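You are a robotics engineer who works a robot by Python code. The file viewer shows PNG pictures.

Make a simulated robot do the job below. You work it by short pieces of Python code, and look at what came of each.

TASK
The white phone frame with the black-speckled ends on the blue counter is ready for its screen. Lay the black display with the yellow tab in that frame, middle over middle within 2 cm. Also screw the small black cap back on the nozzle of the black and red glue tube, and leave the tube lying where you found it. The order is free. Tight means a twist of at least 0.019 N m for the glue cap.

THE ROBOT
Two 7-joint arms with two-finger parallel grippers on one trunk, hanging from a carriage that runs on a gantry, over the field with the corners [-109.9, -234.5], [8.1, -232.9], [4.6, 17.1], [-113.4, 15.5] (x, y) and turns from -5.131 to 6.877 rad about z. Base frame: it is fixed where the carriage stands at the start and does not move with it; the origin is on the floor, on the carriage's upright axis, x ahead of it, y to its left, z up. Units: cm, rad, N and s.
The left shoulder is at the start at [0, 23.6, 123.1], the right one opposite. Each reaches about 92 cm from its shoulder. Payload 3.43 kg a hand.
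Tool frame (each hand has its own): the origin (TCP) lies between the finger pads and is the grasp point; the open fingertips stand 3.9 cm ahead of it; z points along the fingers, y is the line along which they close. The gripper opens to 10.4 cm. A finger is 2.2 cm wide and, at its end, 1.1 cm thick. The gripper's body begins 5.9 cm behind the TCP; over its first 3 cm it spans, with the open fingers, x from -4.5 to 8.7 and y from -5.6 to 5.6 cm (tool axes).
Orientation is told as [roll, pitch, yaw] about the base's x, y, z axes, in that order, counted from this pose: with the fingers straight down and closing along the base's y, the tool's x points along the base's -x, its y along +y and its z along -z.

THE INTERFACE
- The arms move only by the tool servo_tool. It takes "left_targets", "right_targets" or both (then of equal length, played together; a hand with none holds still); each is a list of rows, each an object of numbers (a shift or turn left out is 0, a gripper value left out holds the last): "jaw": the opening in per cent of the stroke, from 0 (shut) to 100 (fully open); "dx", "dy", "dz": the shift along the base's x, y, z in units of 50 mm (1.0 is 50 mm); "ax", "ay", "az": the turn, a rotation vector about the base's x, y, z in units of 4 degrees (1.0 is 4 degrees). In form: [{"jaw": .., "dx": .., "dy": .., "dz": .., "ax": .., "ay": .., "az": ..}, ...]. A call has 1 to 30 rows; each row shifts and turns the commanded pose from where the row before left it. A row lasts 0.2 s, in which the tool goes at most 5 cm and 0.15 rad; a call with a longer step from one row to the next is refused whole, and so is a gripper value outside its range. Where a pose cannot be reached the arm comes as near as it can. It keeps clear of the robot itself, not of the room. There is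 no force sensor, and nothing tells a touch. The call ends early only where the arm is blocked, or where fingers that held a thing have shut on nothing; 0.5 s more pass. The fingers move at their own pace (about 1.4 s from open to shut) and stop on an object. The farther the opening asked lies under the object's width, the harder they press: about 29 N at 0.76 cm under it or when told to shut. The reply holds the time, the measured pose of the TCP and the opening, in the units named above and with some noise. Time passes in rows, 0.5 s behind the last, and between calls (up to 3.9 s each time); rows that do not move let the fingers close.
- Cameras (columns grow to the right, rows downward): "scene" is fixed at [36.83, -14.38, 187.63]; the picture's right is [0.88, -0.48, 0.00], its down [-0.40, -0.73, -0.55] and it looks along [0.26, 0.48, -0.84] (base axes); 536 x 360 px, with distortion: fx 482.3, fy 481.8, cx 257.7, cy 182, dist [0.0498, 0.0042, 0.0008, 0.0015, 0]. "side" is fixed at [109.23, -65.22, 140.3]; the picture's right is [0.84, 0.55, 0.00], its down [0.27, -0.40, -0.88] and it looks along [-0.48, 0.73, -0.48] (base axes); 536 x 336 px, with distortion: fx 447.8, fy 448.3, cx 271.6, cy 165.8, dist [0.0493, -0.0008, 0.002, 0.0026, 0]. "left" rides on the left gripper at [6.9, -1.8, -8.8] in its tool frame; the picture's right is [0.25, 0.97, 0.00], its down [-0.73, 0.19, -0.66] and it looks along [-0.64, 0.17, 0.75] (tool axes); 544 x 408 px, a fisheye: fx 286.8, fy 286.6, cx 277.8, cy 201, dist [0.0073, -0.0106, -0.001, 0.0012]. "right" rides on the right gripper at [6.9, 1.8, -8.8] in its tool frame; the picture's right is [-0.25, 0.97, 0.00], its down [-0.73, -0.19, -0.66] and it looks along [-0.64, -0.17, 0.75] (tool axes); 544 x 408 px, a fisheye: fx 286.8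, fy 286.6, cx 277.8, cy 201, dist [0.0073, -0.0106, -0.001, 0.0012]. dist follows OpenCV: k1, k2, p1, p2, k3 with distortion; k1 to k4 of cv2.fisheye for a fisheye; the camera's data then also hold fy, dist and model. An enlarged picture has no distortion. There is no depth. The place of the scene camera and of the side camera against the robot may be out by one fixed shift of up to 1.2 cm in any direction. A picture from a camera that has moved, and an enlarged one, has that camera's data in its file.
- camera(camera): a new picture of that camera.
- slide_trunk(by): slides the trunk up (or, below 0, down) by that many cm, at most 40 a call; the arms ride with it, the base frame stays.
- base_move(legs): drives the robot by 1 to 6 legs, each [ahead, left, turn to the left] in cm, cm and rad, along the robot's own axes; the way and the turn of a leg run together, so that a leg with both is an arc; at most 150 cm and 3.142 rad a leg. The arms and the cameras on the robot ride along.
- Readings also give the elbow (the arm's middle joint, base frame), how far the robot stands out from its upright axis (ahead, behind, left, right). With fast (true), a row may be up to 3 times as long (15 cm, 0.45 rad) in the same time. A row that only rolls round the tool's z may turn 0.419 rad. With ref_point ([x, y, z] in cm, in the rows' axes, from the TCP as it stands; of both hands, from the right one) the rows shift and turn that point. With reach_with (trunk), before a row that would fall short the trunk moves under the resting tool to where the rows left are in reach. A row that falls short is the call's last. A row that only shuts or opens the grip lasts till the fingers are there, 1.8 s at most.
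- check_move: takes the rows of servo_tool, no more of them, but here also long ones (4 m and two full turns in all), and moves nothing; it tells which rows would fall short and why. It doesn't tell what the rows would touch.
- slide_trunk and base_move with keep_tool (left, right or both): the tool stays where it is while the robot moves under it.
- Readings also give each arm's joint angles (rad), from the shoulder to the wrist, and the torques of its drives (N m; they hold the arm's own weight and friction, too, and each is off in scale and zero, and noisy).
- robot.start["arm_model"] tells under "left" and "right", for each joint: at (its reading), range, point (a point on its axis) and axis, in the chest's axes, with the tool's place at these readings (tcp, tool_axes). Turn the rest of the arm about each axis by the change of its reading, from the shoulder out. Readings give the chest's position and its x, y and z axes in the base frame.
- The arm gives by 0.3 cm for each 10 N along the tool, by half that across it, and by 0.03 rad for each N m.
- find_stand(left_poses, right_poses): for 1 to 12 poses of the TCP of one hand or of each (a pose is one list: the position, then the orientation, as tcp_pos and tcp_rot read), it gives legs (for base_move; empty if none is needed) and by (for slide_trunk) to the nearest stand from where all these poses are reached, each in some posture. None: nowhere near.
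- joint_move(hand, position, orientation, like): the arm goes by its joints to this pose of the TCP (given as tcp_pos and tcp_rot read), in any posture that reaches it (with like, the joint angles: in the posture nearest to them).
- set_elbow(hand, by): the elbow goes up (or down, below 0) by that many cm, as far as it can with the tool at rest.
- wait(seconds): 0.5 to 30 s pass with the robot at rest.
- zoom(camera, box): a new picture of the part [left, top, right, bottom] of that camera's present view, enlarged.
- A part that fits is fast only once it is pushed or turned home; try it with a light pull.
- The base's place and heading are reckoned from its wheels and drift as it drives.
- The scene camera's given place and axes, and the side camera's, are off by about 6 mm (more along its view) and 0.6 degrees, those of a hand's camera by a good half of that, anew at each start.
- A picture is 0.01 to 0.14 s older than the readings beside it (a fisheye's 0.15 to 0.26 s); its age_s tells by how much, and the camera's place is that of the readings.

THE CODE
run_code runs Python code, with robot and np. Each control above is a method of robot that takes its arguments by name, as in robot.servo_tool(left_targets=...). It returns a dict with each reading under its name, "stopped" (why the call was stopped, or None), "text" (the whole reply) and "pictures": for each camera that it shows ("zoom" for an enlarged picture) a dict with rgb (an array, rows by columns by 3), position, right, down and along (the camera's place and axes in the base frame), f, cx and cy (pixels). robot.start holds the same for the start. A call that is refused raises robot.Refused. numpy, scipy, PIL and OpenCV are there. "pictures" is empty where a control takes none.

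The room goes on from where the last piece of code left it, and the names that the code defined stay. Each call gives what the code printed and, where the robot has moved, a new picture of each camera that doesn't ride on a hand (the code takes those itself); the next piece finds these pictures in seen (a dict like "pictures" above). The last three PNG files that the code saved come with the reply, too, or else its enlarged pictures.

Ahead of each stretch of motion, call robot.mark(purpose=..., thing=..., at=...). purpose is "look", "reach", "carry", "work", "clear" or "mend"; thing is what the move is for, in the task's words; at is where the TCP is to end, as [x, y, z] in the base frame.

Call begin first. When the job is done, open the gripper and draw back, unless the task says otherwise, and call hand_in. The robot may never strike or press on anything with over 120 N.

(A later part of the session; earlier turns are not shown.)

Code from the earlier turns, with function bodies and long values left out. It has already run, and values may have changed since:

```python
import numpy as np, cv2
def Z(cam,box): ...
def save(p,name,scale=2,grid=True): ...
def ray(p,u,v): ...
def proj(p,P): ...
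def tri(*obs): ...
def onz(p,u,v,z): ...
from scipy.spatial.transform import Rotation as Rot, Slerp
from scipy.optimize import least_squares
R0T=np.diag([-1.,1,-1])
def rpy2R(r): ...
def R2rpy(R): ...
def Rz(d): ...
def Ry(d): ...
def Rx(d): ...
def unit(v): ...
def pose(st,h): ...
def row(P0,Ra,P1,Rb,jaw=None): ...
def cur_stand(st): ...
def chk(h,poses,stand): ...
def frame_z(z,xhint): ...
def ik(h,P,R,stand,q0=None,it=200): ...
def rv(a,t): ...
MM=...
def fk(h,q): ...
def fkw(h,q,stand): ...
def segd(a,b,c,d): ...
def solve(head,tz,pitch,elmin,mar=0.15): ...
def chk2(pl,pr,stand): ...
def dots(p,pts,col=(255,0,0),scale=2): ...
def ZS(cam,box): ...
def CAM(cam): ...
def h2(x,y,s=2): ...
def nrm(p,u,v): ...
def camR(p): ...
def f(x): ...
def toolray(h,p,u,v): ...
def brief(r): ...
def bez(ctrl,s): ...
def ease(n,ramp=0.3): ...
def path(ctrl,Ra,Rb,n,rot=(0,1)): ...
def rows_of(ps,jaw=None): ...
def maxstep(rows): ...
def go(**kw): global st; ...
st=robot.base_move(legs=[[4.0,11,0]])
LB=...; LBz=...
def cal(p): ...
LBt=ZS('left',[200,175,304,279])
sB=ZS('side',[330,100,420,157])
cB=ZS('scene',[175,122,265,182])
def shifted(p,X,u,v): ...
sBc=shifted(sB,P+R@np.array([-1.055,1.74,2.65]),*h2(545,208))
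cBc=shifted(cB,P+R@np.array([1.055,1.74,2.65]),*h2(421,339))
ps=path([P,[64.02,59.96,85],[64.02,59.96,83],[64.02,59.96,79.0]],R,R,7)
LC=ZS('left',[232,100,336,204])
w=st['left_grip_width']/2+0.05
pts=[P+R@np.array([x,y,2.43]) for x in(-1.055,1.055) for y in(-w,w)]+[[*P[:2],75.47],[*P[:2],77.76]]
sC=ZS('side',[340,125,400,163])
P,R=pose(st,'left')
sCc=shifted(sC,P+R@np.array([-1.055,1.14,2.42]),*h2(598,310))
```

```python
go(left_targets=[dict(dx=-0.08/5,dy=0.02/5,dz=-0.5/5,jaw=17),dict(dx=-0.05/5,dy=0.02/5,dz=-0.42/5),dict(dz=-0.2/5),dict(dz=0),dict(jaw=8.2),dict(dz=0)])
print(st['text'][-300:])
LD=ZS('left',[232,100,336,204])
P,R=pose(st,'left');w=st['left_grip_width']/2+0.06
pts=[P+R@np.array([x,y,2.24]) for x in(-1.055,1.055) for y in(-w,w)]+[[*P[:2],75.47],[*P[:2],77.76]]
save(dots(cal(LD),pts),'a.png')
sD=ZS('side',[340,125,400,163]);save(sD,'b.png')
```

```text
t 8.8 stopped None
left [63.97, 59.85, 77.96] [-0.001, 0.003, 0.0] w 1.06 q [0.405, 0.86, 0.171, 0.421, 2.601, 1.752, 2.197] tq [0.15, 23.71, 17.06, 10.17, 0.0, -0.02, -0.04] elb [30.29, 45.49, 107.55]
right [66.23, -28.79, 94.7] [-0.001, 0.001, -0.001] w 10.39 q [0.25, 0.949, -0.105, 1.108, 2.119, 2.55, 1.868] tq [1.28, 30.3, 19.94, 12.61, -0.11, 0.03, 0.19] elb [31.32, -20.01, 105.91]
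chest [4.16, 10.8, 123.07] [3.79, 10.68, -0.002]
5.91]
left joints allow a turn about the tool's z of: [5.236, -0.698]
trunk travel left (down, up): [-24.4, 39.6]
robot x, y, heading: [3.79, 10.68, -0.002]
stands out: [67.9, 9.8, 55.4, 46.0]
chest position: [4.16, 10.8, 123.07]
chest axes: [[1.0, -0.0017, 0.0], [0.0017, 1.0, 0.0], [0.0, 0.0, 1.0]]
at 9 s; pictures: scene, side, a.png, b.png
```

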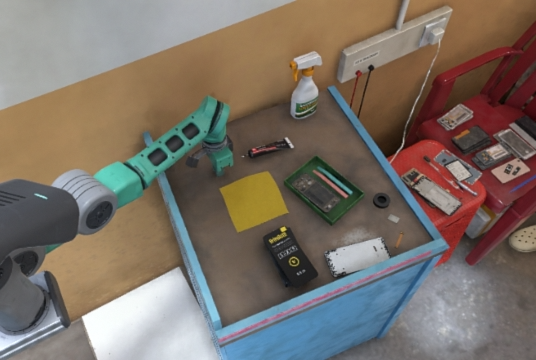

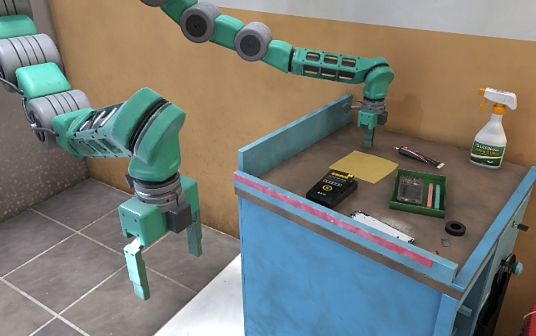

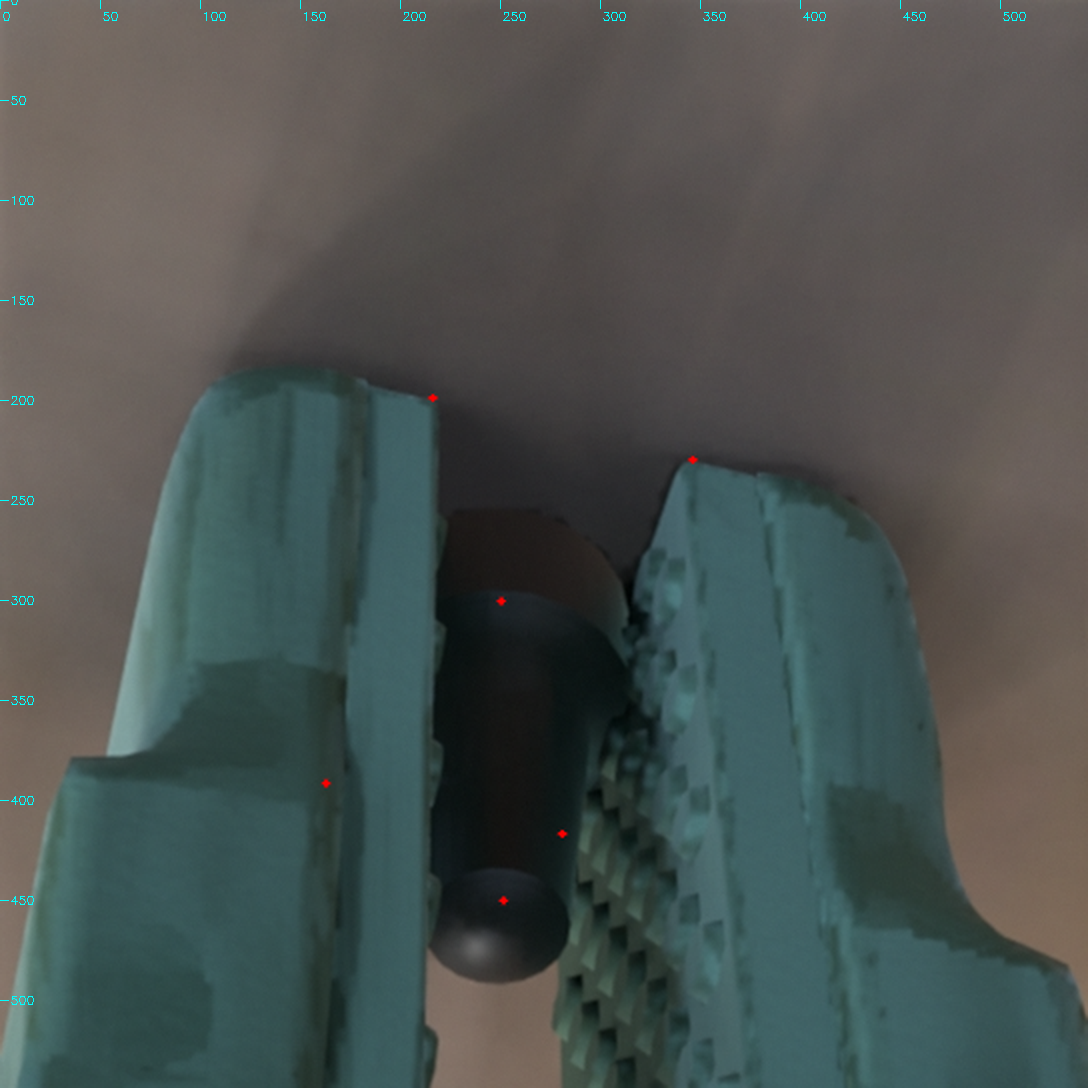

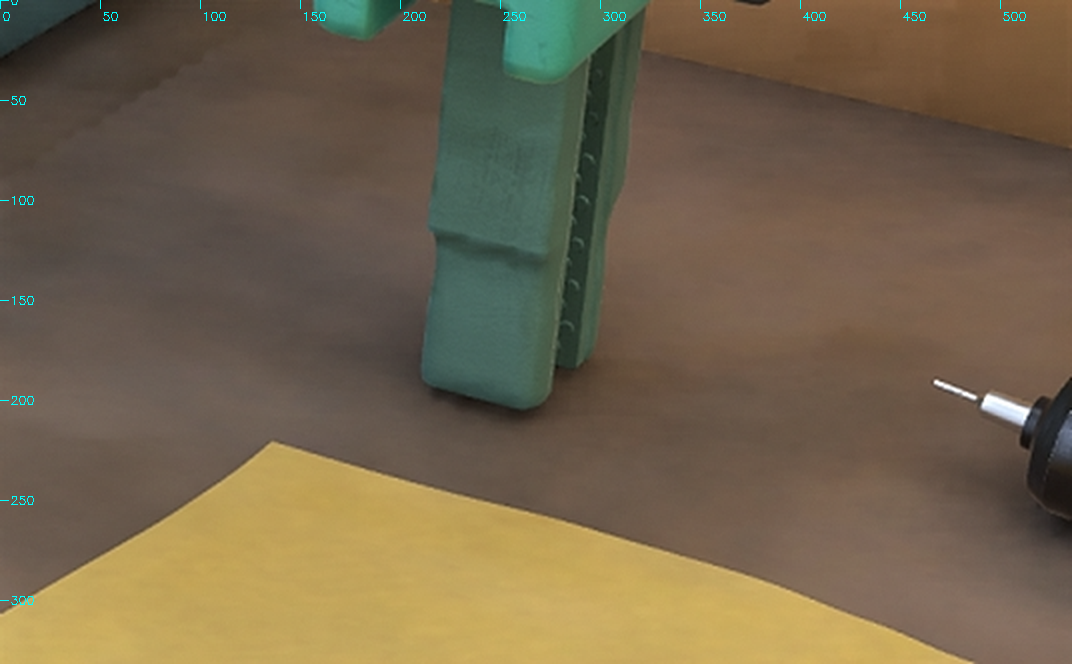

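```python
print('wall',onz(cal(LB),*h2(998,45),75.47),onz(cal(LB),*h2(762,478),75.47),onz(sBc,*h2(255,256),75.47),onz(sBc,*h2(1070,443),75.47))
print('rim top',onz(sBc,*h2(5,397),75.47))
print('tail',onz(cal(LBt),*h2(531,979),75.6),onz(cal(LBt),*h2(272,954),75.7))
print('cap in tool',[ (lambda c,d:c+d*(z-c[2])/d[2])(*toolray('left',LD,*h2(*uv))) for uv,z in (((499,926),0.15),((499,926),0.05))])
standB=(4.3,16.8,123.07,76)
pitch=18
Rt=Rz(-4)@Ry(-pitch)@Rz(180)@R0T;G=np.array([77.0,59.95,76.75])
print('grasp',ik('right',G-1.9*Rt[:,2],Rt,standB)[:2])
aT=Rt.T@(Rz(-4)@np.array([-np.cos(np.radians(6)),0,np.sin(np.radians(6))]));print(aT)
def holdR(a,roll):
    a0=Rt@aT;az=np.degrees(np.arctan2(-a[1],-a[0]));el=np.degrees(np.arcsin(a[2]))
    return Rot.from_rotvec(a*np.radians(roll)).as_matrix()@Rz(az)@Ry(el-6-pitch)@Rz(180)@R0T
def bestq(h,P,R,stand,q0):
    lo,hi=MM[h]['rng'].T
    def f(q):
        p,r,_=fkw(h,q,stand);m=np.minimum(q-lo,hi-q)[:6]
        return np.r_[p-P,50*Rot.from_matrix(r@R.T).as_rotvec(),0.3*np.maximum(0,0.4-m)**2]
    s=least_squares(f,q0,max_nfev=60);q=s.x;return q,np.minimum(q-lo,hi-q)[:6].min(),np.linalg.norm(s.fun[:6])
res=[]
for N in ([52,56,97],[55,56,95],[50,57,100]):
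  for el in (50,56,62):
    for az in (5,15,25):
        a=Rz(az)@np.array([-np.cos(np.radians(el)),0,np.sin(np.radians(el))])
        RL=frame_z(-a,[-0.5,-0.8,0])
        ql,ml,e1=bestq('left',np.array(N)+2.4*a,RL,standB,np.array([-.8,1,-.2,1.2,2.6,1.8,2.8]))
        for roll in (-15,-25):
            Rh=holdR(a,roll);Ph=np.array(N)-3.2*a-1.9*Rh[:,2]
            qr,mr,e2=bestq('right',Ph,Rh,standB,np.array([.5,.2,1.3,.3,2.6,2.6,0]))
            res.append((round(min(ml,mr),2),N,el,az,roll,round(ml,2),round(mr,2),round(e1+e2,2),ql.round(2).tolist(),qr.round(2).tolist()))
for r_ in sorted(res,key=lambda r:-r[0])[:10]:print(r_)
```

```text
wall [51.23 74.6  75.47] [77.5  75.01 75.47] [50.94 74.7  75.47] [76.1  75.26 75.47]
rim top [49.18 61.25 75.47]
tail [87.07 61.32 75.6 ] [87.23 58.12 75.7 ]
cap in tool [array([-0.096,  0.008,  0.15 ]), array([-0.02 , -0.012,  0.05 ])]
grasp (array([ 0.468,  1.046, -0.267,  0.7  ,  2.429,  1.543,  0.523]), 0.01)
[-0.914  0.    -0.407]
(np.float64(0.18), [50, 57, 100], 50, 25, -25, np.float64(0.18), np.float64(0.21), np.float64(0.0), [-0.85, 0.88, -0.11, 1.29, 2.68, 1.63, 3.32], [0.47, 0.14, 1.39, 0.33, 2.62, 2.66, -0.2])
(np.float64(0.17), [52, 56, 97], 56, 25, -25, np.float64(0.19), np.float64(0.17), np.float64(0.0), [-0.88, 0.99, -0.11, 1.06, 2.67, 1.61, 3.32], [0.52, 0.24, 1.26, 0.25, 2.62, 2.69, -0.28])
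(np.float64(0.16), [52, 56, 97], 50, 25, -25, np.float64(0.16), np.float64(0.23), np.float64(0.0), [-0.88, 0.89, -0.11, 1.19, 2.71, 1.51, 3.4], [0.5, 0.15, 1.29, 0.38, 2.63, 2.62, -0.23])
(np.float64(0.14), [55, 56, 95], 56, 25, -25, np.float64(0.14), np.float64(0.2), np.float64(0.0), [-0.9, 1.11, -0.13, 0.82, 2.73, 1.43, 3.41], [0.55, 0.36, 1.07, 0.29, 2.63, 2.66, -0.31])
(np.float64(0.13), [52, 56, 97], 50, 25, -15, np.float64(0.16), np.float64(0.13), np.float64(0.0), [-0.88, 0.89, -0.11, 1.19, 2.71, 1.51, 3.4], [0.46, 0.3, 1.28, 0.18, 2.41, 2.73, -0.44])
(np.float64(0.13), [52, 56, 97], 62, 15, -25, np.float64(0.13), np.float64(0.14), np.float64(0.0), [-0.85, 1.12, -0.13, 0.89, 2.73, 1.68, 3.24], [0.55, 0.17, 1.21, 0.4, 2.72, 2.7, -0.08])
(np.float64(0.13), [50, 57, 100], 56, 25, -25, np.float64(0.23), np.float64(0.13), np.float64(0.0), [-0.85, 0.97, -0.1, 1.17, 2.63, 1.73, 3.24], [0.48, 0.23, 1.36, 0.21, 2.61, 2.73, -0.25])
(np.float64(0.13), [50, 57, 100], 62, 15, -25, np.float64(0.18), np.float64(0.13), np.float64(0.0), [-0.83, 1.09, -0.12, 1.01, 2.68, 1.82, 3.17], [0.52, 0.15, 1.32, 0.34, 2.73, 2.71, -0.03])
(np.float64(0.12), [55, 56, 95], 62, 25, -25, np.float64(0.13), np.float64(0.12), np.float64(0.0), [-0.9, 1.29, -0.14, 0.54, 2.73, 1.42, 3.38], [0.56, 0.47, 0.99, 0.19, 2.6, 2.74, -0.36])
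(np.float64(0.12), [50, 57, 100], 56, 15, -25, np.float64(0.12), np.float64(0.17), np.float64(0.0), [-0.82, 0.99, -0.13, 1.16, 2.74, 1.74, 3.23], [0.5, 0.09, 1.32, 0.48, 2.7, 2.67, -0.01])
at 9 s; pictures: none, as the robot has not moved
```

```python
N0=np.array([53.5,57,97.]);el,az=52,27
aS=Rz(az)@np.array([-np.cos(np.radians(el)),0,np.sin(np.radians(el))])
Rh=holdR(aS,-25);Ph=N0-3.2*aS-1.9*Rh[:,2]
qr,mr,e=bestq('right',Ph,Rh,standB,np.array([.5,.2,1.3,.3,2.6,2.6,0]));print(qr,mr,fkw('right',qr,standB)[2][5],Ph,Rh)
RL=frame_z(-aS,[-0.5,-0.8,0])@Rz(42)
PW=N0+11*aS
sA=cur_stand(st);q=np.array(st['left_joint angles'])
P,R=pose(st,'left')
psL=path([P,P+[0,0,14],PW+[9,3,0],PW],R,RL,20,rot=(0.15,1))
for Pp,Rp in psL[::4]:
    q,e,pts=ik('left',Pp,Rp,sA,q);print(Pp.round(1),q.round(2),e,pts[3].round(0))
for hd in (0,15,30,45,60,76):
    q,e,pts=ik('left',PW,RL,(4.3,16.8,123.07,hd),q);print(hd,q.round(2),e,pts[3].round(0))
print(ik('left',N0+2.4*aS,RL,standB,q)[:2],RL)
PH=G-1.9*Rt[:,2]+np.array([-1,0,11.5])
C=Rz(sA[3]-standB[3]);PRa=C@(PH-np.array(standB[:3]))+np.array(sA[:3]);RRa=C@Rt
Pr,Rr=pose(st,'right')
psR=path([Pr,(Pr+PRa)/2+[2,-1,0],PRa],Rr,RRa,20)
rl,rr=rows_of(psL),rows_of(psR,52)
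print(PRa,maxstep(rl),maxstep(rr),robot.check_move(left_targets=rl,right_targets=rr)['text'])
```

```text
[ 0.511  0.315  1.163  0.297  2.615  2.65  -0.298] 0.21240913572834996 [ 67.712  54.11  113.862] [56.269 57.588 96.056] [[ 0.838  0.115 -0.533]
 [ 0.234 -0.959  0.161]
 [-0.493 -0.26  -0.83 ]]
[64.  59.8 78. ] [0.4  0.86 0.17 0.42 2.6  1.76 2.2 ] 0.0 [ 30.  45. 107.]
[63.7 59.8 82.3] [0.4  0.75 0.34 0.49 2.51 1.93 2.11] 0.01 [ 29.  45. 107.]
[61.8 59.  91. ] [0.41 0.39 0.69 0.82 2.42 2.14 2.1 ] 0.0 [ 24.  43. 104.]
[57.8 57.6 99. ] [0.41 0.09 0.91 1.16 2.36 2.23 2.15] 0.0 [ 20.  41. 101.]
[ 51.5  55.3 104.7] [ 0.41 -0.21  1.03  1.54  2.32  2.24  2.25] 0.0 [14. 39. 99.]
[ 47.5  53.9 105.7] [ 0.41 -0.39  1.01  1.79  2.34  2.17  2.35] 0.0 [10. 37. 97.]
0 [ 0.24 -0.46  1.02  1.86  2.22  2.2   2.44] 0.01 [ 9. 41. 97.]
15 [-0.04 -0.25  0.99  1.64  2.24  2.14  2.49] 0.01 [ 8. 42. 98.]
30 [-0.28 -0.03  0.93  1.43  2.31  2.05  2.54] 0.0 [  6.  41. 100.]
45 [-0.49  0.18  0.84  1.23  2.4   1.95  2.57] 0.0 [  5.  39. 102.]
60 [-0.69  0.38  0.74  1.06  2.49  1.83  2.58] 0.0 [  5.  36. 104.]
76 [-0.89  0.58  0.63  0.88  2.6   1.71  2.57] 0.0 [  4.  33. 107.]
(array([-0.886,  0.798,  0.388,  0.659,  2.723,  1.398,  2.694]), 0.01) [[-0.737 -0.395  0.549]
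 [-0.284  0.917  0.28 ]
 [-0.614  0.05  -0.788]]
[ 63.172 -47.853  90.057] (np.float64(2.281529508342715), np.float64(0.05771154366910408)) (np.float64(1.2776735696452932), np.float64(0.1126938113816491)) every row is in reach
at 9 s; pictures: scene, side
```

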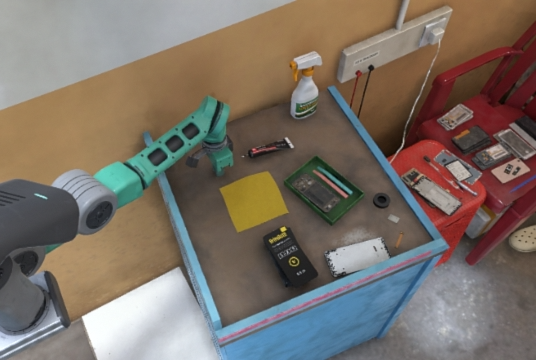

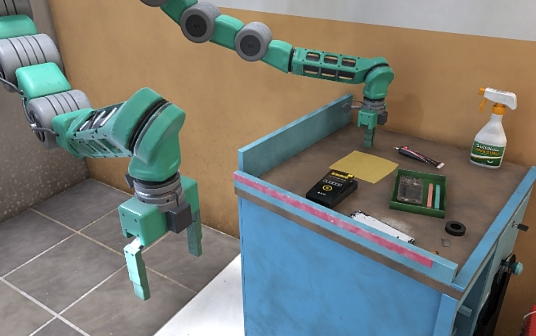

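```python
RL=frame_z(-aS,[-0.5,-0.8,0])@Rz(36)
psL=path([P,P+[0,0,14],PW+[9,3,0],PW],R,RL,17,rot=(0.15,1))
psR=path([Pr,(Pr+PRa)/2+[2,-1,0],PRa],Rr,RRa,17)
rl,rr=rows_of(psL),rows_of(psR,52)
print(maxstep(rl),maxstep(rr))
robot.mark(purpose='carry',thing='small black cap',at=PW.round(1).tolist())
go(left_targets=rl,right_targets=rr)
LE=ZS('left',[232,100,336,204]);save(LE,'a.png')
RE=CAM('right');save(RE,'b.png')
print(st['stands out'])
```

```text
(np.float64(2.6826940569192743), np.float64(0.07280639410904233)) (np.float64(1.5023989416325523), np.float64(0.13251728900326334))
t 12.9 stopped None
left [47.6, 53.96, 105.54] [-0.017, -0.662, 0.498] w 1.06 q [0.41, -0.361, 0.967, 1.806, 2.339, 2.183, 2.438] tq [-0.11, 9.4, 14.8, 9.28, -0.01, -0.4, -0.05] elb [10.08, 36.84, 96.76]
right [63.14, -47.88, 90.09] [0.001, 0.315, 1.745] w 5.39 q [0.456, 0.906, -0.087, 1.002, 2.227, 1.995, 0.241] tq [1.56, 30.6, 20.14, 13.4, -0.46, -0.17, 0.21] elb [28.22, -24.9, 104.55]
chest [4.15, 10.75, 123.08] [3.79, 10.68, -0.002]
[64.7, 14.0, 47.5, 64.8]
at 13 s; pictures: scene, side, a.png, b.png
```

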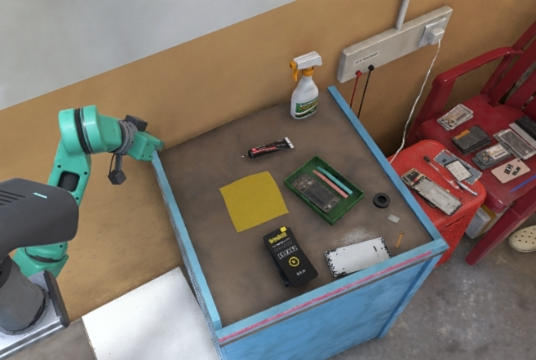

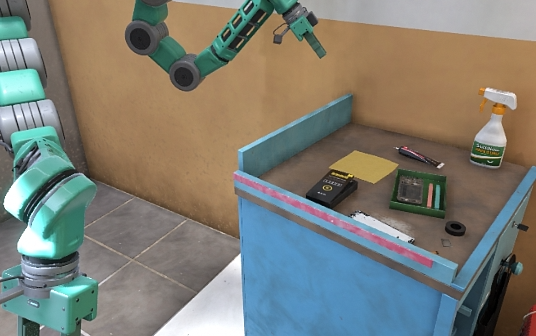

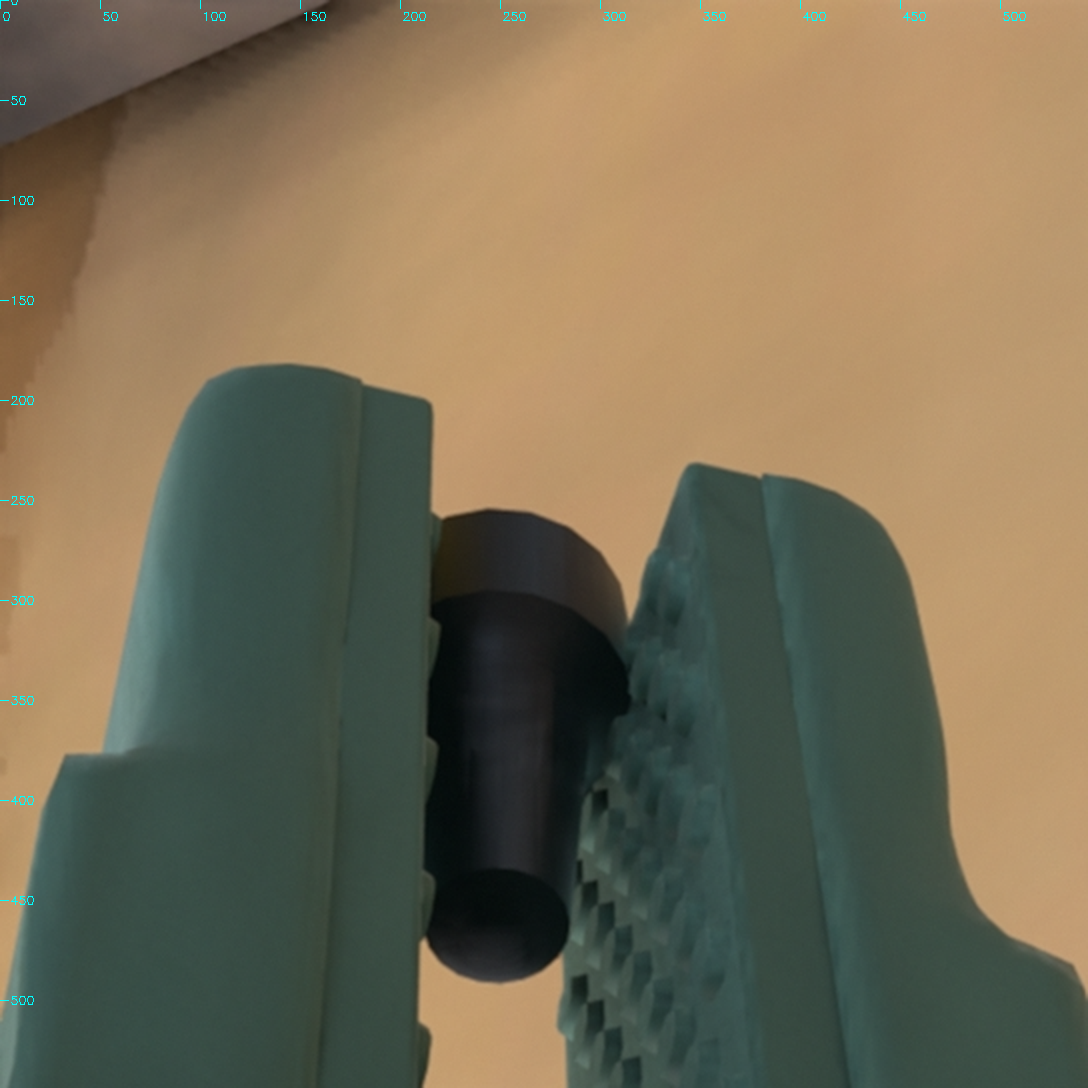

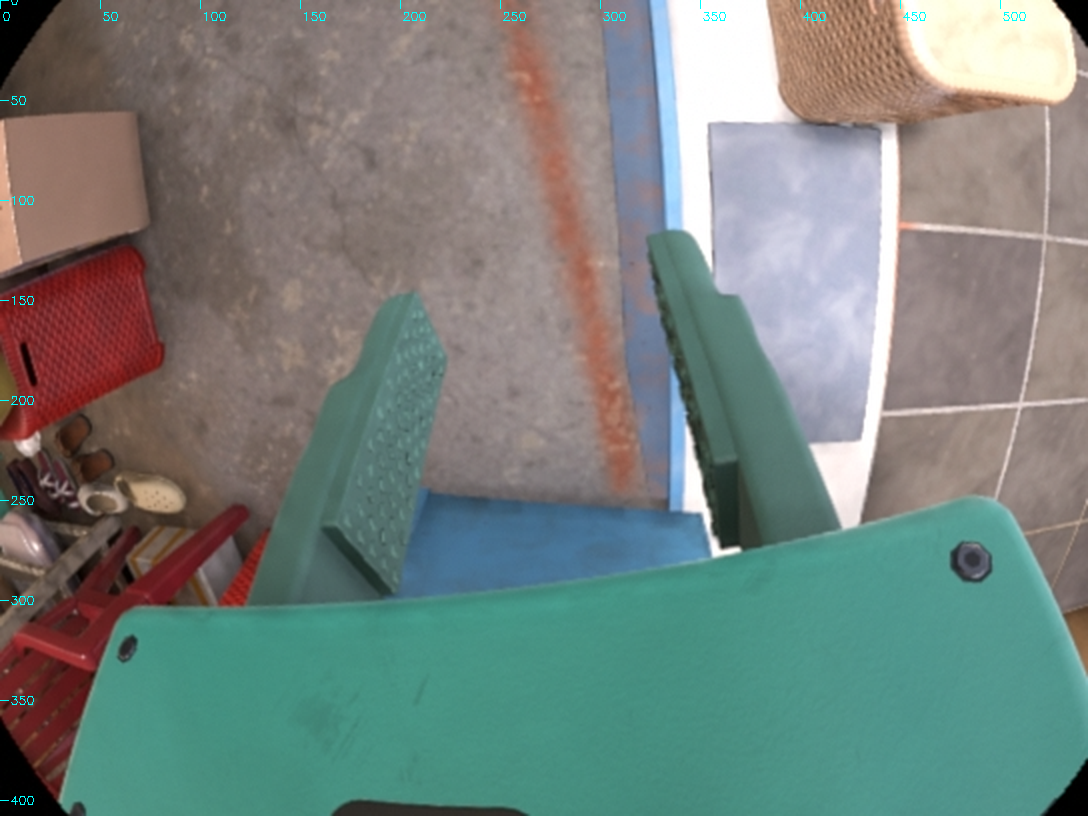

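```python
robot.mark(purpose='reach',thing='black and red glue tube',at=[76.4,60,78.6])
st=robot.base_move(legs=[[0.1,5.8,0],[0,0,1.326]],keep_tool='left');brief(st);print(st['text'][:300])
RF=CAM('right');save(RF,'a.png')
LF=CAM('left');save(LF,'b.png')
```

```text
t 25.2 stopped None
left [47.94, 53.44, 105.67] [-0.019, -0.663, 0.492] w 1.06 q [-0.887, 0.614, 0.538, 0.946, 2.592, 1.724, 2.669] tq [0.04, 22.8, 17.28, 10.68, -0.07, -0.63, 0.05] elb [4.54, 33.6, 106.76]
right [75.92, 58.81, 90.09] [0.002, 0.316, 3.059] w 5.39 q [0.456, 0.913, -0.099, 1.007, 2.229, 1.995, 0.241] tq [1.45, 30.11, 20.6, 13.62, -0.45, -0.16, 0.23] elb [44.78, 31.06, 104.75]
chest [4.26, 16.66, 123.13] [3.71, 16.95, 1.31]
clock: 25.2
left_tcp_pos: [47.94, 53.44, 105.67]
left_tcp_rot: [-0.019, -0.663, 0.492]
left_grip_width: 1.06
left_joint angles: [-0.887, 0.614, 0.538, 0.946, 2.592, 1.724, 2.669]
left_joint torques: [0.04, 22.8, 17.28, 10.68, -0.07, -0.63, 0.05]
left_elbow: [4.54, 33.6, 106.76]
right_tcp_pos: [75.92
at 25 s; pictures: scene, side, a.png, b.png
```

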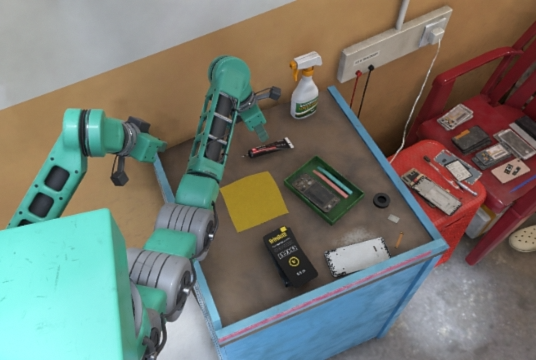

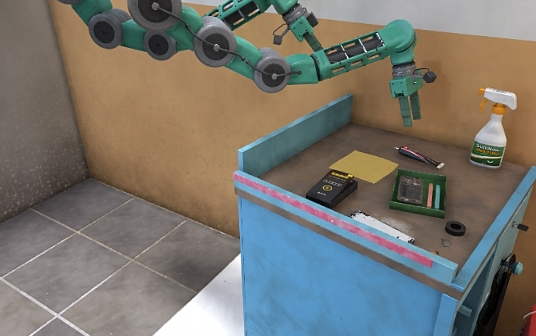

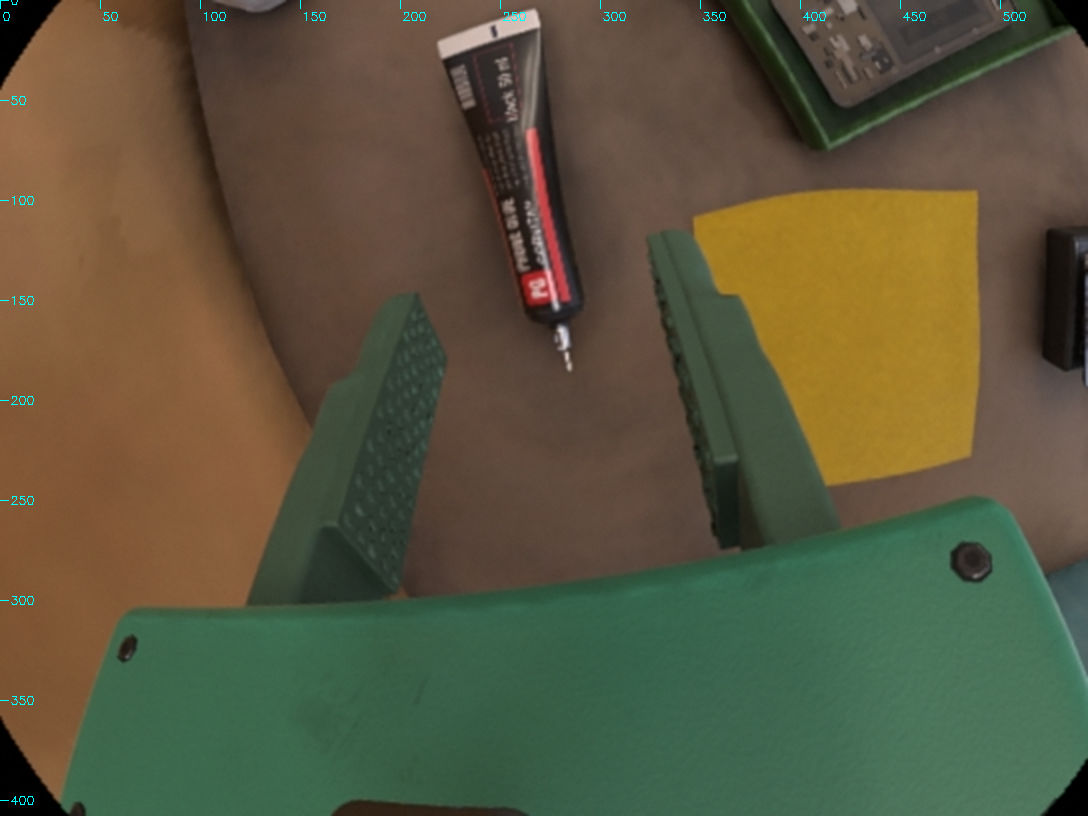

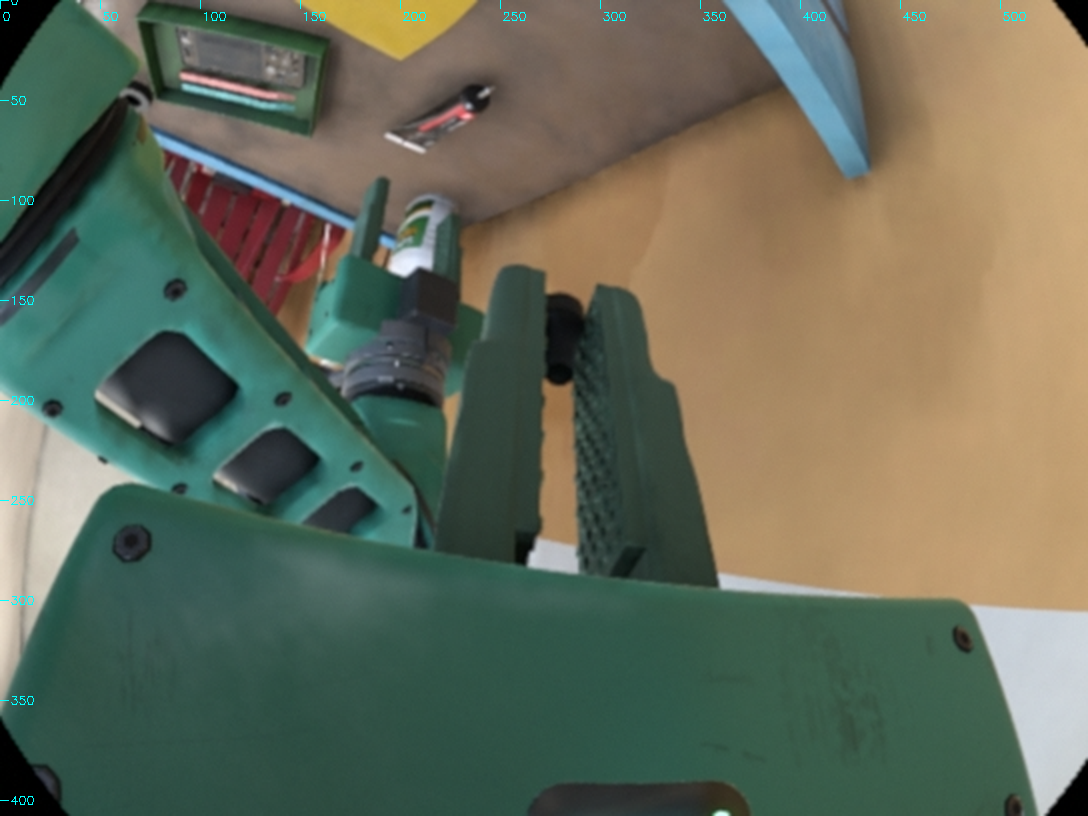

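```python
RFa=ZS('right',[225,100,317,192]);RFb=ZS('right',[195,0,315,120])
sF=ZS('side',[365,113,455,170])
save(RFa,'a.png');save(RFb,'b.png');save(sF,'c.png')
```

```text
at 25 s; pictures: a.png, b.png, c.png
```

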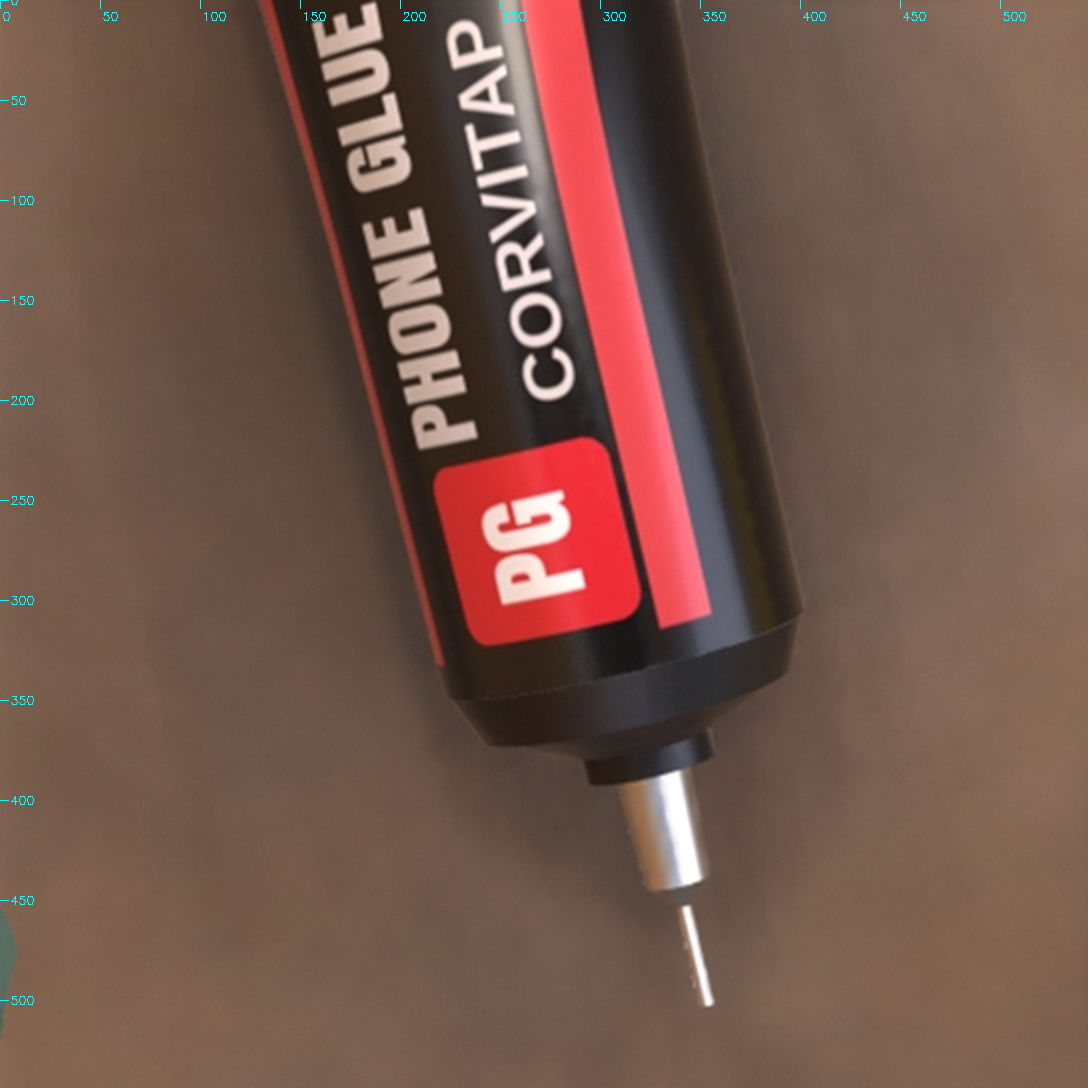

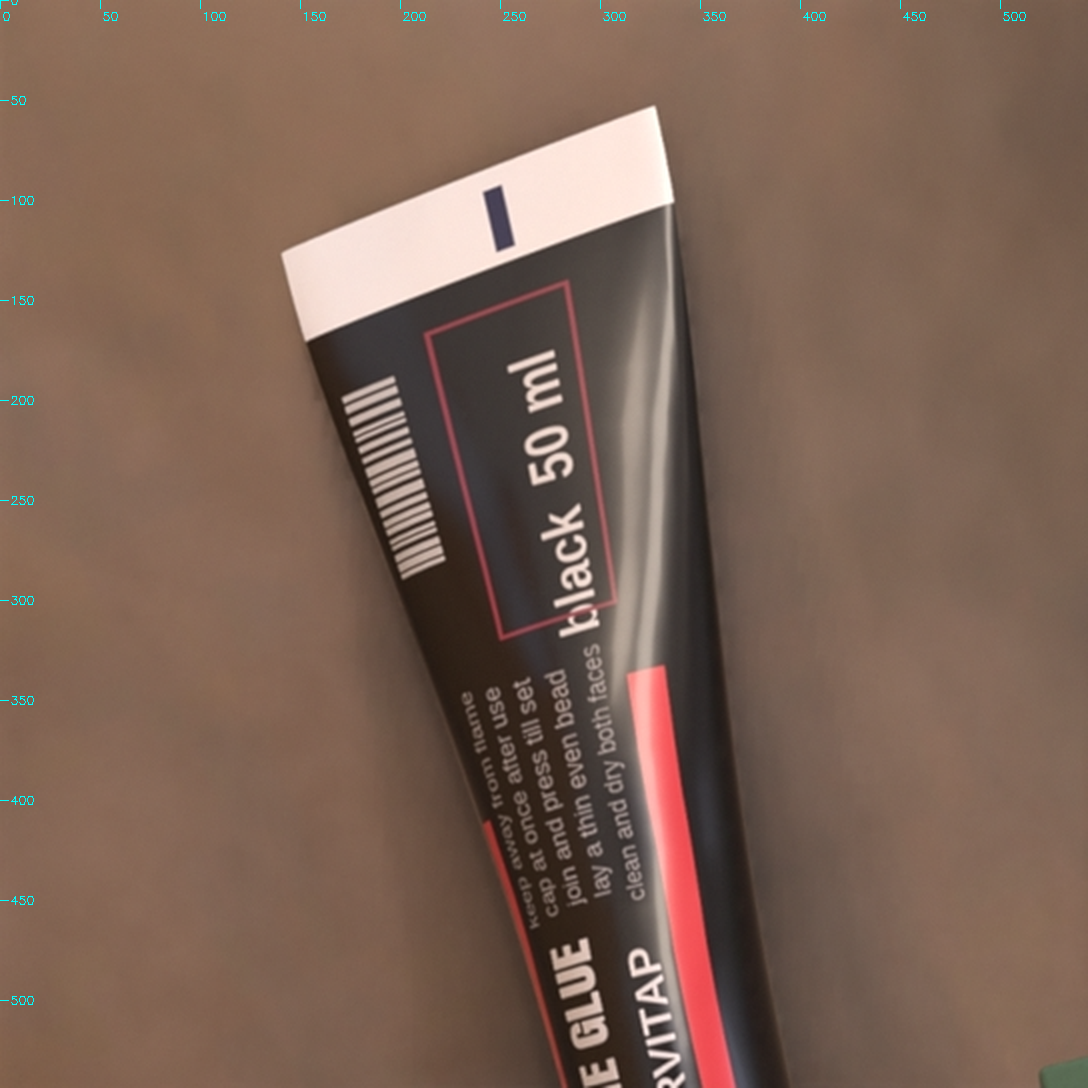

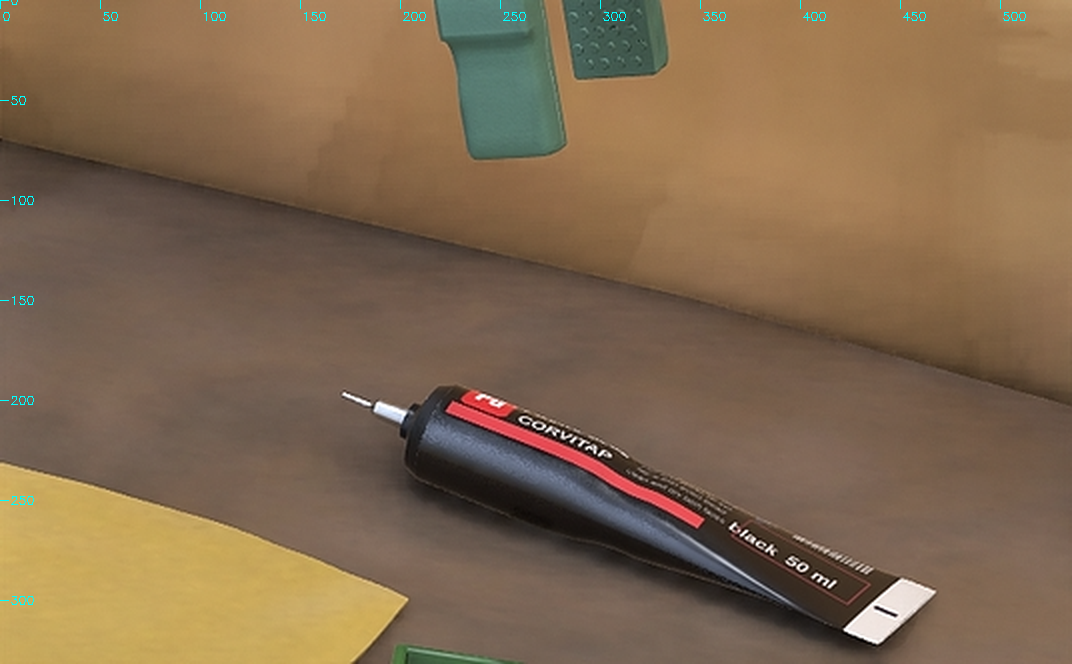

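```python
def tipz(w): return 3.9-0.178*(10.4-w)
def fpose(s,h):
    P,R=pose(s,h);p,r,_=fkw(h,s[h+'_joint angles'],cur_stand(s));return P,R,p-P,Rot.from_matrix(r@R.T).as_rotvec()
print(fpose(st,'right')[2:],fpose(st,'left')[2:],cur_stand(st))
P,R=pose(st,'right')
print('cam given-cal',RF['position']-cal(RF)['position'])
sFc=shifted(sF,P+R@np.array([0,-2.75,3.01]),*h2(616,76.5))
A,B=cal(RFa),cal(RFb)
T={}
for nm,p,uv,uv2 in (('needle',A,(709,1005),(342,393)),('cone',A,(678,884),(375,407)),('neckbase',A,(654,776),(405,418)),('red1',A,(711,613),(446,413)),('red1b',A,(661,629),(452,401)),('red2',B,(665,665),(697,527)),('mark',B,(499,218),(886,611)),('tailA',B,(281,253),(937,592)),('tailB',B,(655,106),(878,646))):
    T[nm]=tri((p,*h2(*uv)),(sFc,*h2(*uv2)));print(nm,T[nm])
tail=(T['tailA'][0]+T['tailB'][0])/2;ax=unit(T['needle'][0]-tail);print(ax,np.degrees(np.arcsin(ax[2])),np.degrees(np.arctan2(-ax[1],-ax[0])),np.linalg.norm(T['needle'][0]-tail))
def prof(p,uv,X0,ax):
    o,d=ray(p,*h2(*uv));n=unit(np.cross(d,ax));r=(o-X0)@n
    s=np.linalg.lstsq(np.c_[ax,-d],o-X0,rcond=None)[0][0];return round(-s,2),round(r,2)
for uv in [(709,1005),(686,905),(647,889),(709,876),(616,784),(692,768),(591,785),(716,756),(585,762),(709,731),(488,744),(788,673),(449,698),(804,612),(385,450),(760,400),(320,220),(715,200),(260,5),(672,5)]:
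    print(uv,prof(A,uv,T['needle'][0],ax))
print('cloth',tri((cal(RF),*h2(693,217)),(sFc,*h2(409,599))))
```

```text
(array([0.031, 0.076, 0.066]), array([0.002, 0.001, 0.001])) (array([ 0.013, -0.072, -0.096]), array([-0.001, -0.001,  0.   ])) (4.26, 16.66, 123.13, np.float64(75.23281605205132))
cam given-cal [0.141 0.49  0.297]
shift px 3.336603401137154 -10.34520809398515
needle (array([71.65, 60.21, 77.19]), [0.02, 0.02])
cone (array([72.61, 60.15, 77.07]), [0.02, 0.02])
neckbase (array([73.47, 60.06, 77.02]), [0.02, 0.02])
red1 (array([74.74, 59.15, 77.92]), [0.02, 0.02])
red1b (array([74.77, 59.5 , 78.13]), [0.0, 0.0])
red2 (array([81.77, 58.3 , 76.97]), [0.03, 0.03])
mark (array([86.63, 58.67, 75.81]), [0.05, 0.05])
tailA (array([87.3 , 61.17, 75.4 ]), [0.06, 0.06])
tailB (array([86.96, 56.71, 75.82]), [0.05, 0.05])
[-0.992  0.081  0.101] 5.808456338369137 -4.69011883591422 15.612165128514356
(709, 1005) (np.float64(0.02), np.float64(0.0))
(686, 905) (np.float64(0.82), np.float64(-0.0))
(647, 889) (np.float64(1.01), np.float64(0.26))
(709, 876) (np.float64(1.0), np.float64(-0.23))
(616, 784) (np.float64(1.86), np.float64(0.3))
(692, 768) (np.float64(1.84), np.float64(-0.29))
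(591, 785) (np.float64(1.89), np.float64(0.48))
(716, 756) (np.float64(1.88), np.float64(-0.49))
(585, 762) (np.float64(2.07), np.float64(0.49))
(709, 731) (np.float64(2.08), np.float64(-0.48))
(488, 744) (np.float64(2.39), np.float64(1.16))
(788, 673) (np.float64(2.37), np.float64(-1.15))
(449, 698) (np.float64(2.79), np.float64(1.36))
(804, 612) (np.float64(2.78), np.float64(-1.37))
(385, 450) (np.float64(4.66), np.float64(1.37))
(760, 400) (np.float64(4.36), np.float64(-1.39))
(320, 220) (np.float64(6.33), np.float64(1.41))
(715, 200) (np.float64(5.8), np.float64(-1.39))
(260, 5) (np.float64(7.83), np.float64(1.44))
(672, 5) (np.float64(7.16), np.float64(-1.39))
cloth (array([76.22, 53.24, 75.5 ]), [0.02, 0.02])
at 25 s; pictures: none, as the robot has not moved
```

```python
tube0=dict(tip=T['needle'][0].copy(),ax=ax.copy())
G=tube0['tip']-5.3*ax
Rt=Rz(-4.7)@Ry(-18)@Rz(180)@R0T
PG=G-1.92*Rt[:,2];print(G,PG)
ps=path([P,PG+[0,0,8],PG+[0,0,5],PG],R,Rt,9,rot=(0,0.5))
rr=rows_of(ps,38)
print(robot.check_move(right_targets=rr)['text'])
robot.mark(purpose='reach',thing='black and red glue tube',at=PG.round(1).tolist())
go(right_targets=rr)
RG=ZS('right',[185,95,355,265]);P,R=pose(st,'right')
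save(dots(cal(RG),[tube0['tip'],G]),'a.png')
sG=ZS('side',[365,113,455,170]);save(sG,'b.png')
```

```text
[76.905 59.779 76.654] [76.314 59.827 78.48 ]
every row is in reach
t 27.4 stopped None
left [47.95, 53.45, 105.67] [-0.02, -0.664, 0.493] w 1.06 q [-0.887, 0.614, 0.538, 0.946, 2.592, 1.724, 2.669] tq [-0.01, 22.38, 18.02, 10.65, 0.01, -0.49, -0.07] elb [4.54, 33.6, 106.76]
right [76.4, 60.06, 78.42] [0.002, 0.316, 3.059] w 3.89 q [0.45, 1.075, -0.234, 0.6, 2.436, 1.501, 0.567] tq [0.92, 31.4, 20.32, 13.02, -0.4, -0.22, 0.21] elb [45.62, 32.77, 107.45]
chest [4.26, 16.66, 123.13] [3.71, 16.95, 1.31]
at 27 s; pictures: scene, side, a.png, b.png
```

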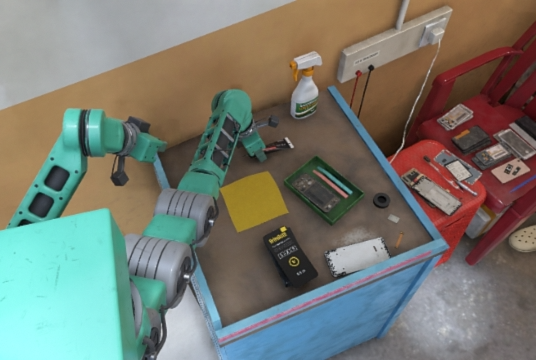

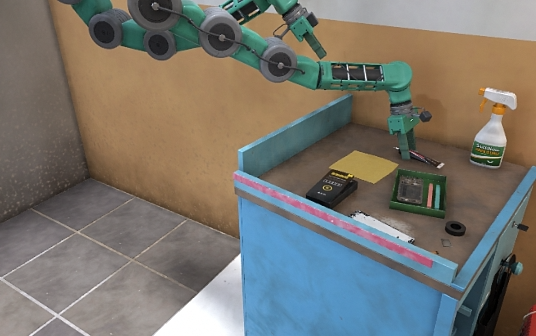

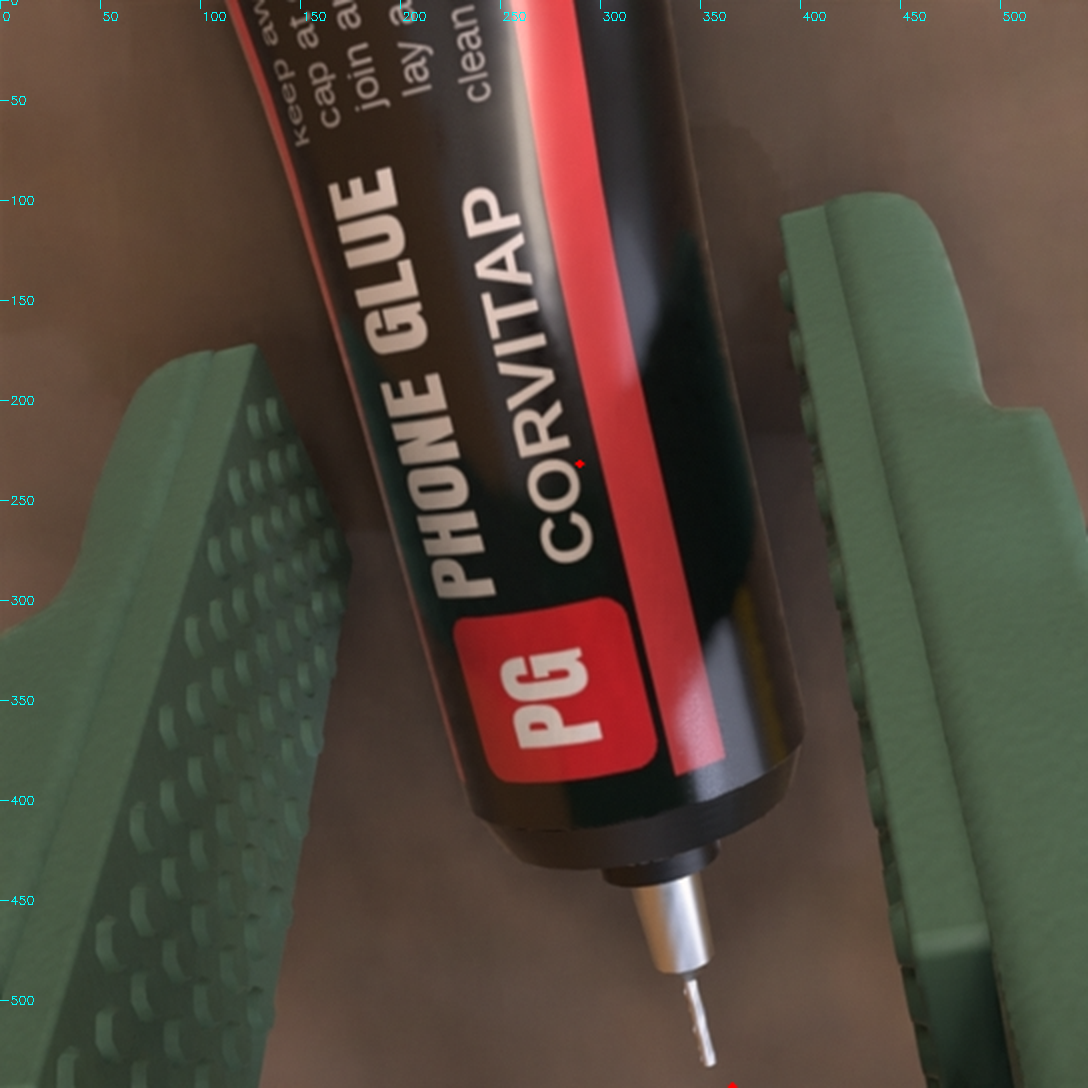

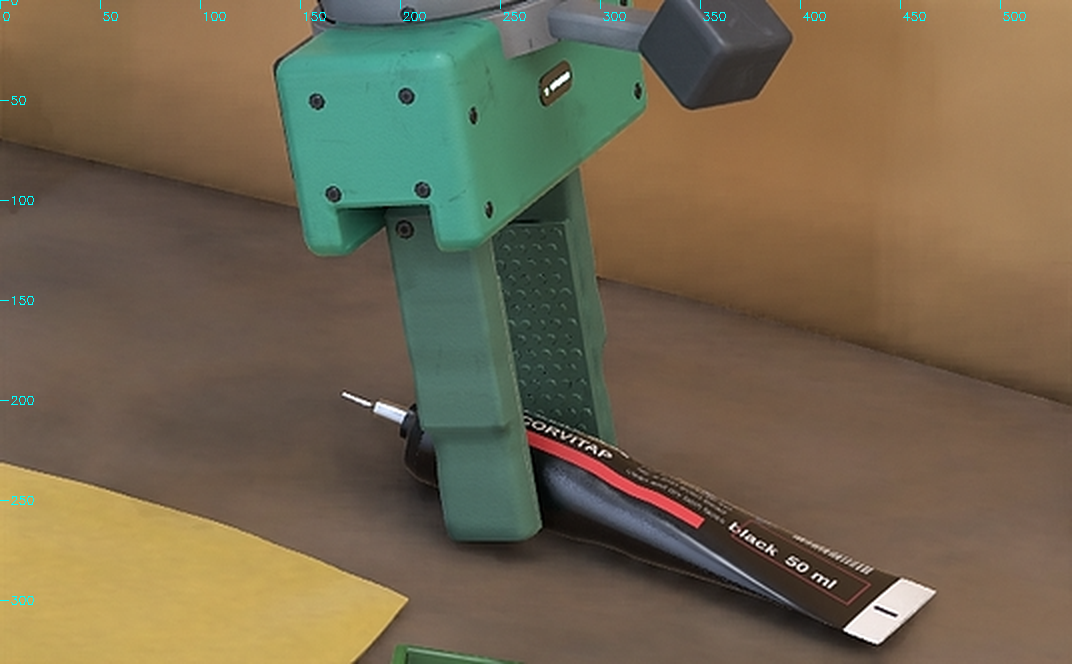

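```python
go(right_targets=[dict(jaw=22.5)])
RH=ZS('right',[185,105,355,275]);save(RH,'a.png')
sH=ZS('side',[365,113,455,170]);save(sH,'b.png')
st_grasp={k:v for k,v in st.items() if k!='pictures'}
Pr,Rr=pose(st,'right');Pl,Rl=pose(st,'left')
psR=path([Pr,Pr+[0,0,11],Ph+[7,2,-3],Ph],Rr,Rh,16,rot=(0.2,1))
PL1=N0+(2.5+2.07+1.5)*aS
psL=[(Pl,Rl)]*8+path([Pl,PL1],Rl,RL,8)
rr,rl=rows_of(psR),rows_of(psL)
print(maxstep(rr),robot.check_move(left_targets=rl,right_targets=rr)['text'])
ext=[row(PL1,RL,N0+2.3*aS,RL)]+[row([0,0,0],RL,[0,0,0],RL@Rz(64))]*5
print(robot.check_move(left_targets=rl+ext,right_targets=rr+[dict(dx=0)]*6)['text'])
tl=Rr.T@(tail-Pr)
print([ (p+r@tl).round(1).tolist() for p,r in psR[::2]])
```

```text
t 28.9 stopped None
left [47.95, 53.45, 105.67] [-0.02, -0.664, 0.493] w 1.06 q [-0.887, 0.614, 0.538, 0.946, 2.592, 1.724, 2.669] tq [0.44, 22.72, 18.16, 10.57, 0.07, -0.58, -0.06] elb [4.54, 33.6, 106.76]
right [76.4, 60.05, 78.39] [0.002, 0.316, 3.059] w 3.15 q [0.45, 1.075, -0.234, 0.6, 2.436, 1.501, 0.567] tq [1.58, 31.01, 20.72, 13.36, -0.44, -0.25, 0.24] elb [45.81, 32.4, 107.38]
chest [4.26, 16.66, 123.13] [3.71, 16.95, 1.31]
(np.float64(2.296278151832441), np.float64(0.09322840763293153)) every row is in reach
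every row is in reach
[[87.1, 58.9, 75.6], [87.1, 58.9, 77.1], [86.1, 58.9, 80.7], [83.0, 59.4, 82.8], [78.5, 60.0, 84.0], [73.3, 60.5, 84.8], [67.7, 60.7, 85.4], [62.8, 60.7, 86.1], [61.0, 60.6, 86.4]]
at 29 s; pictures: scene, side, a.png, b.png
```

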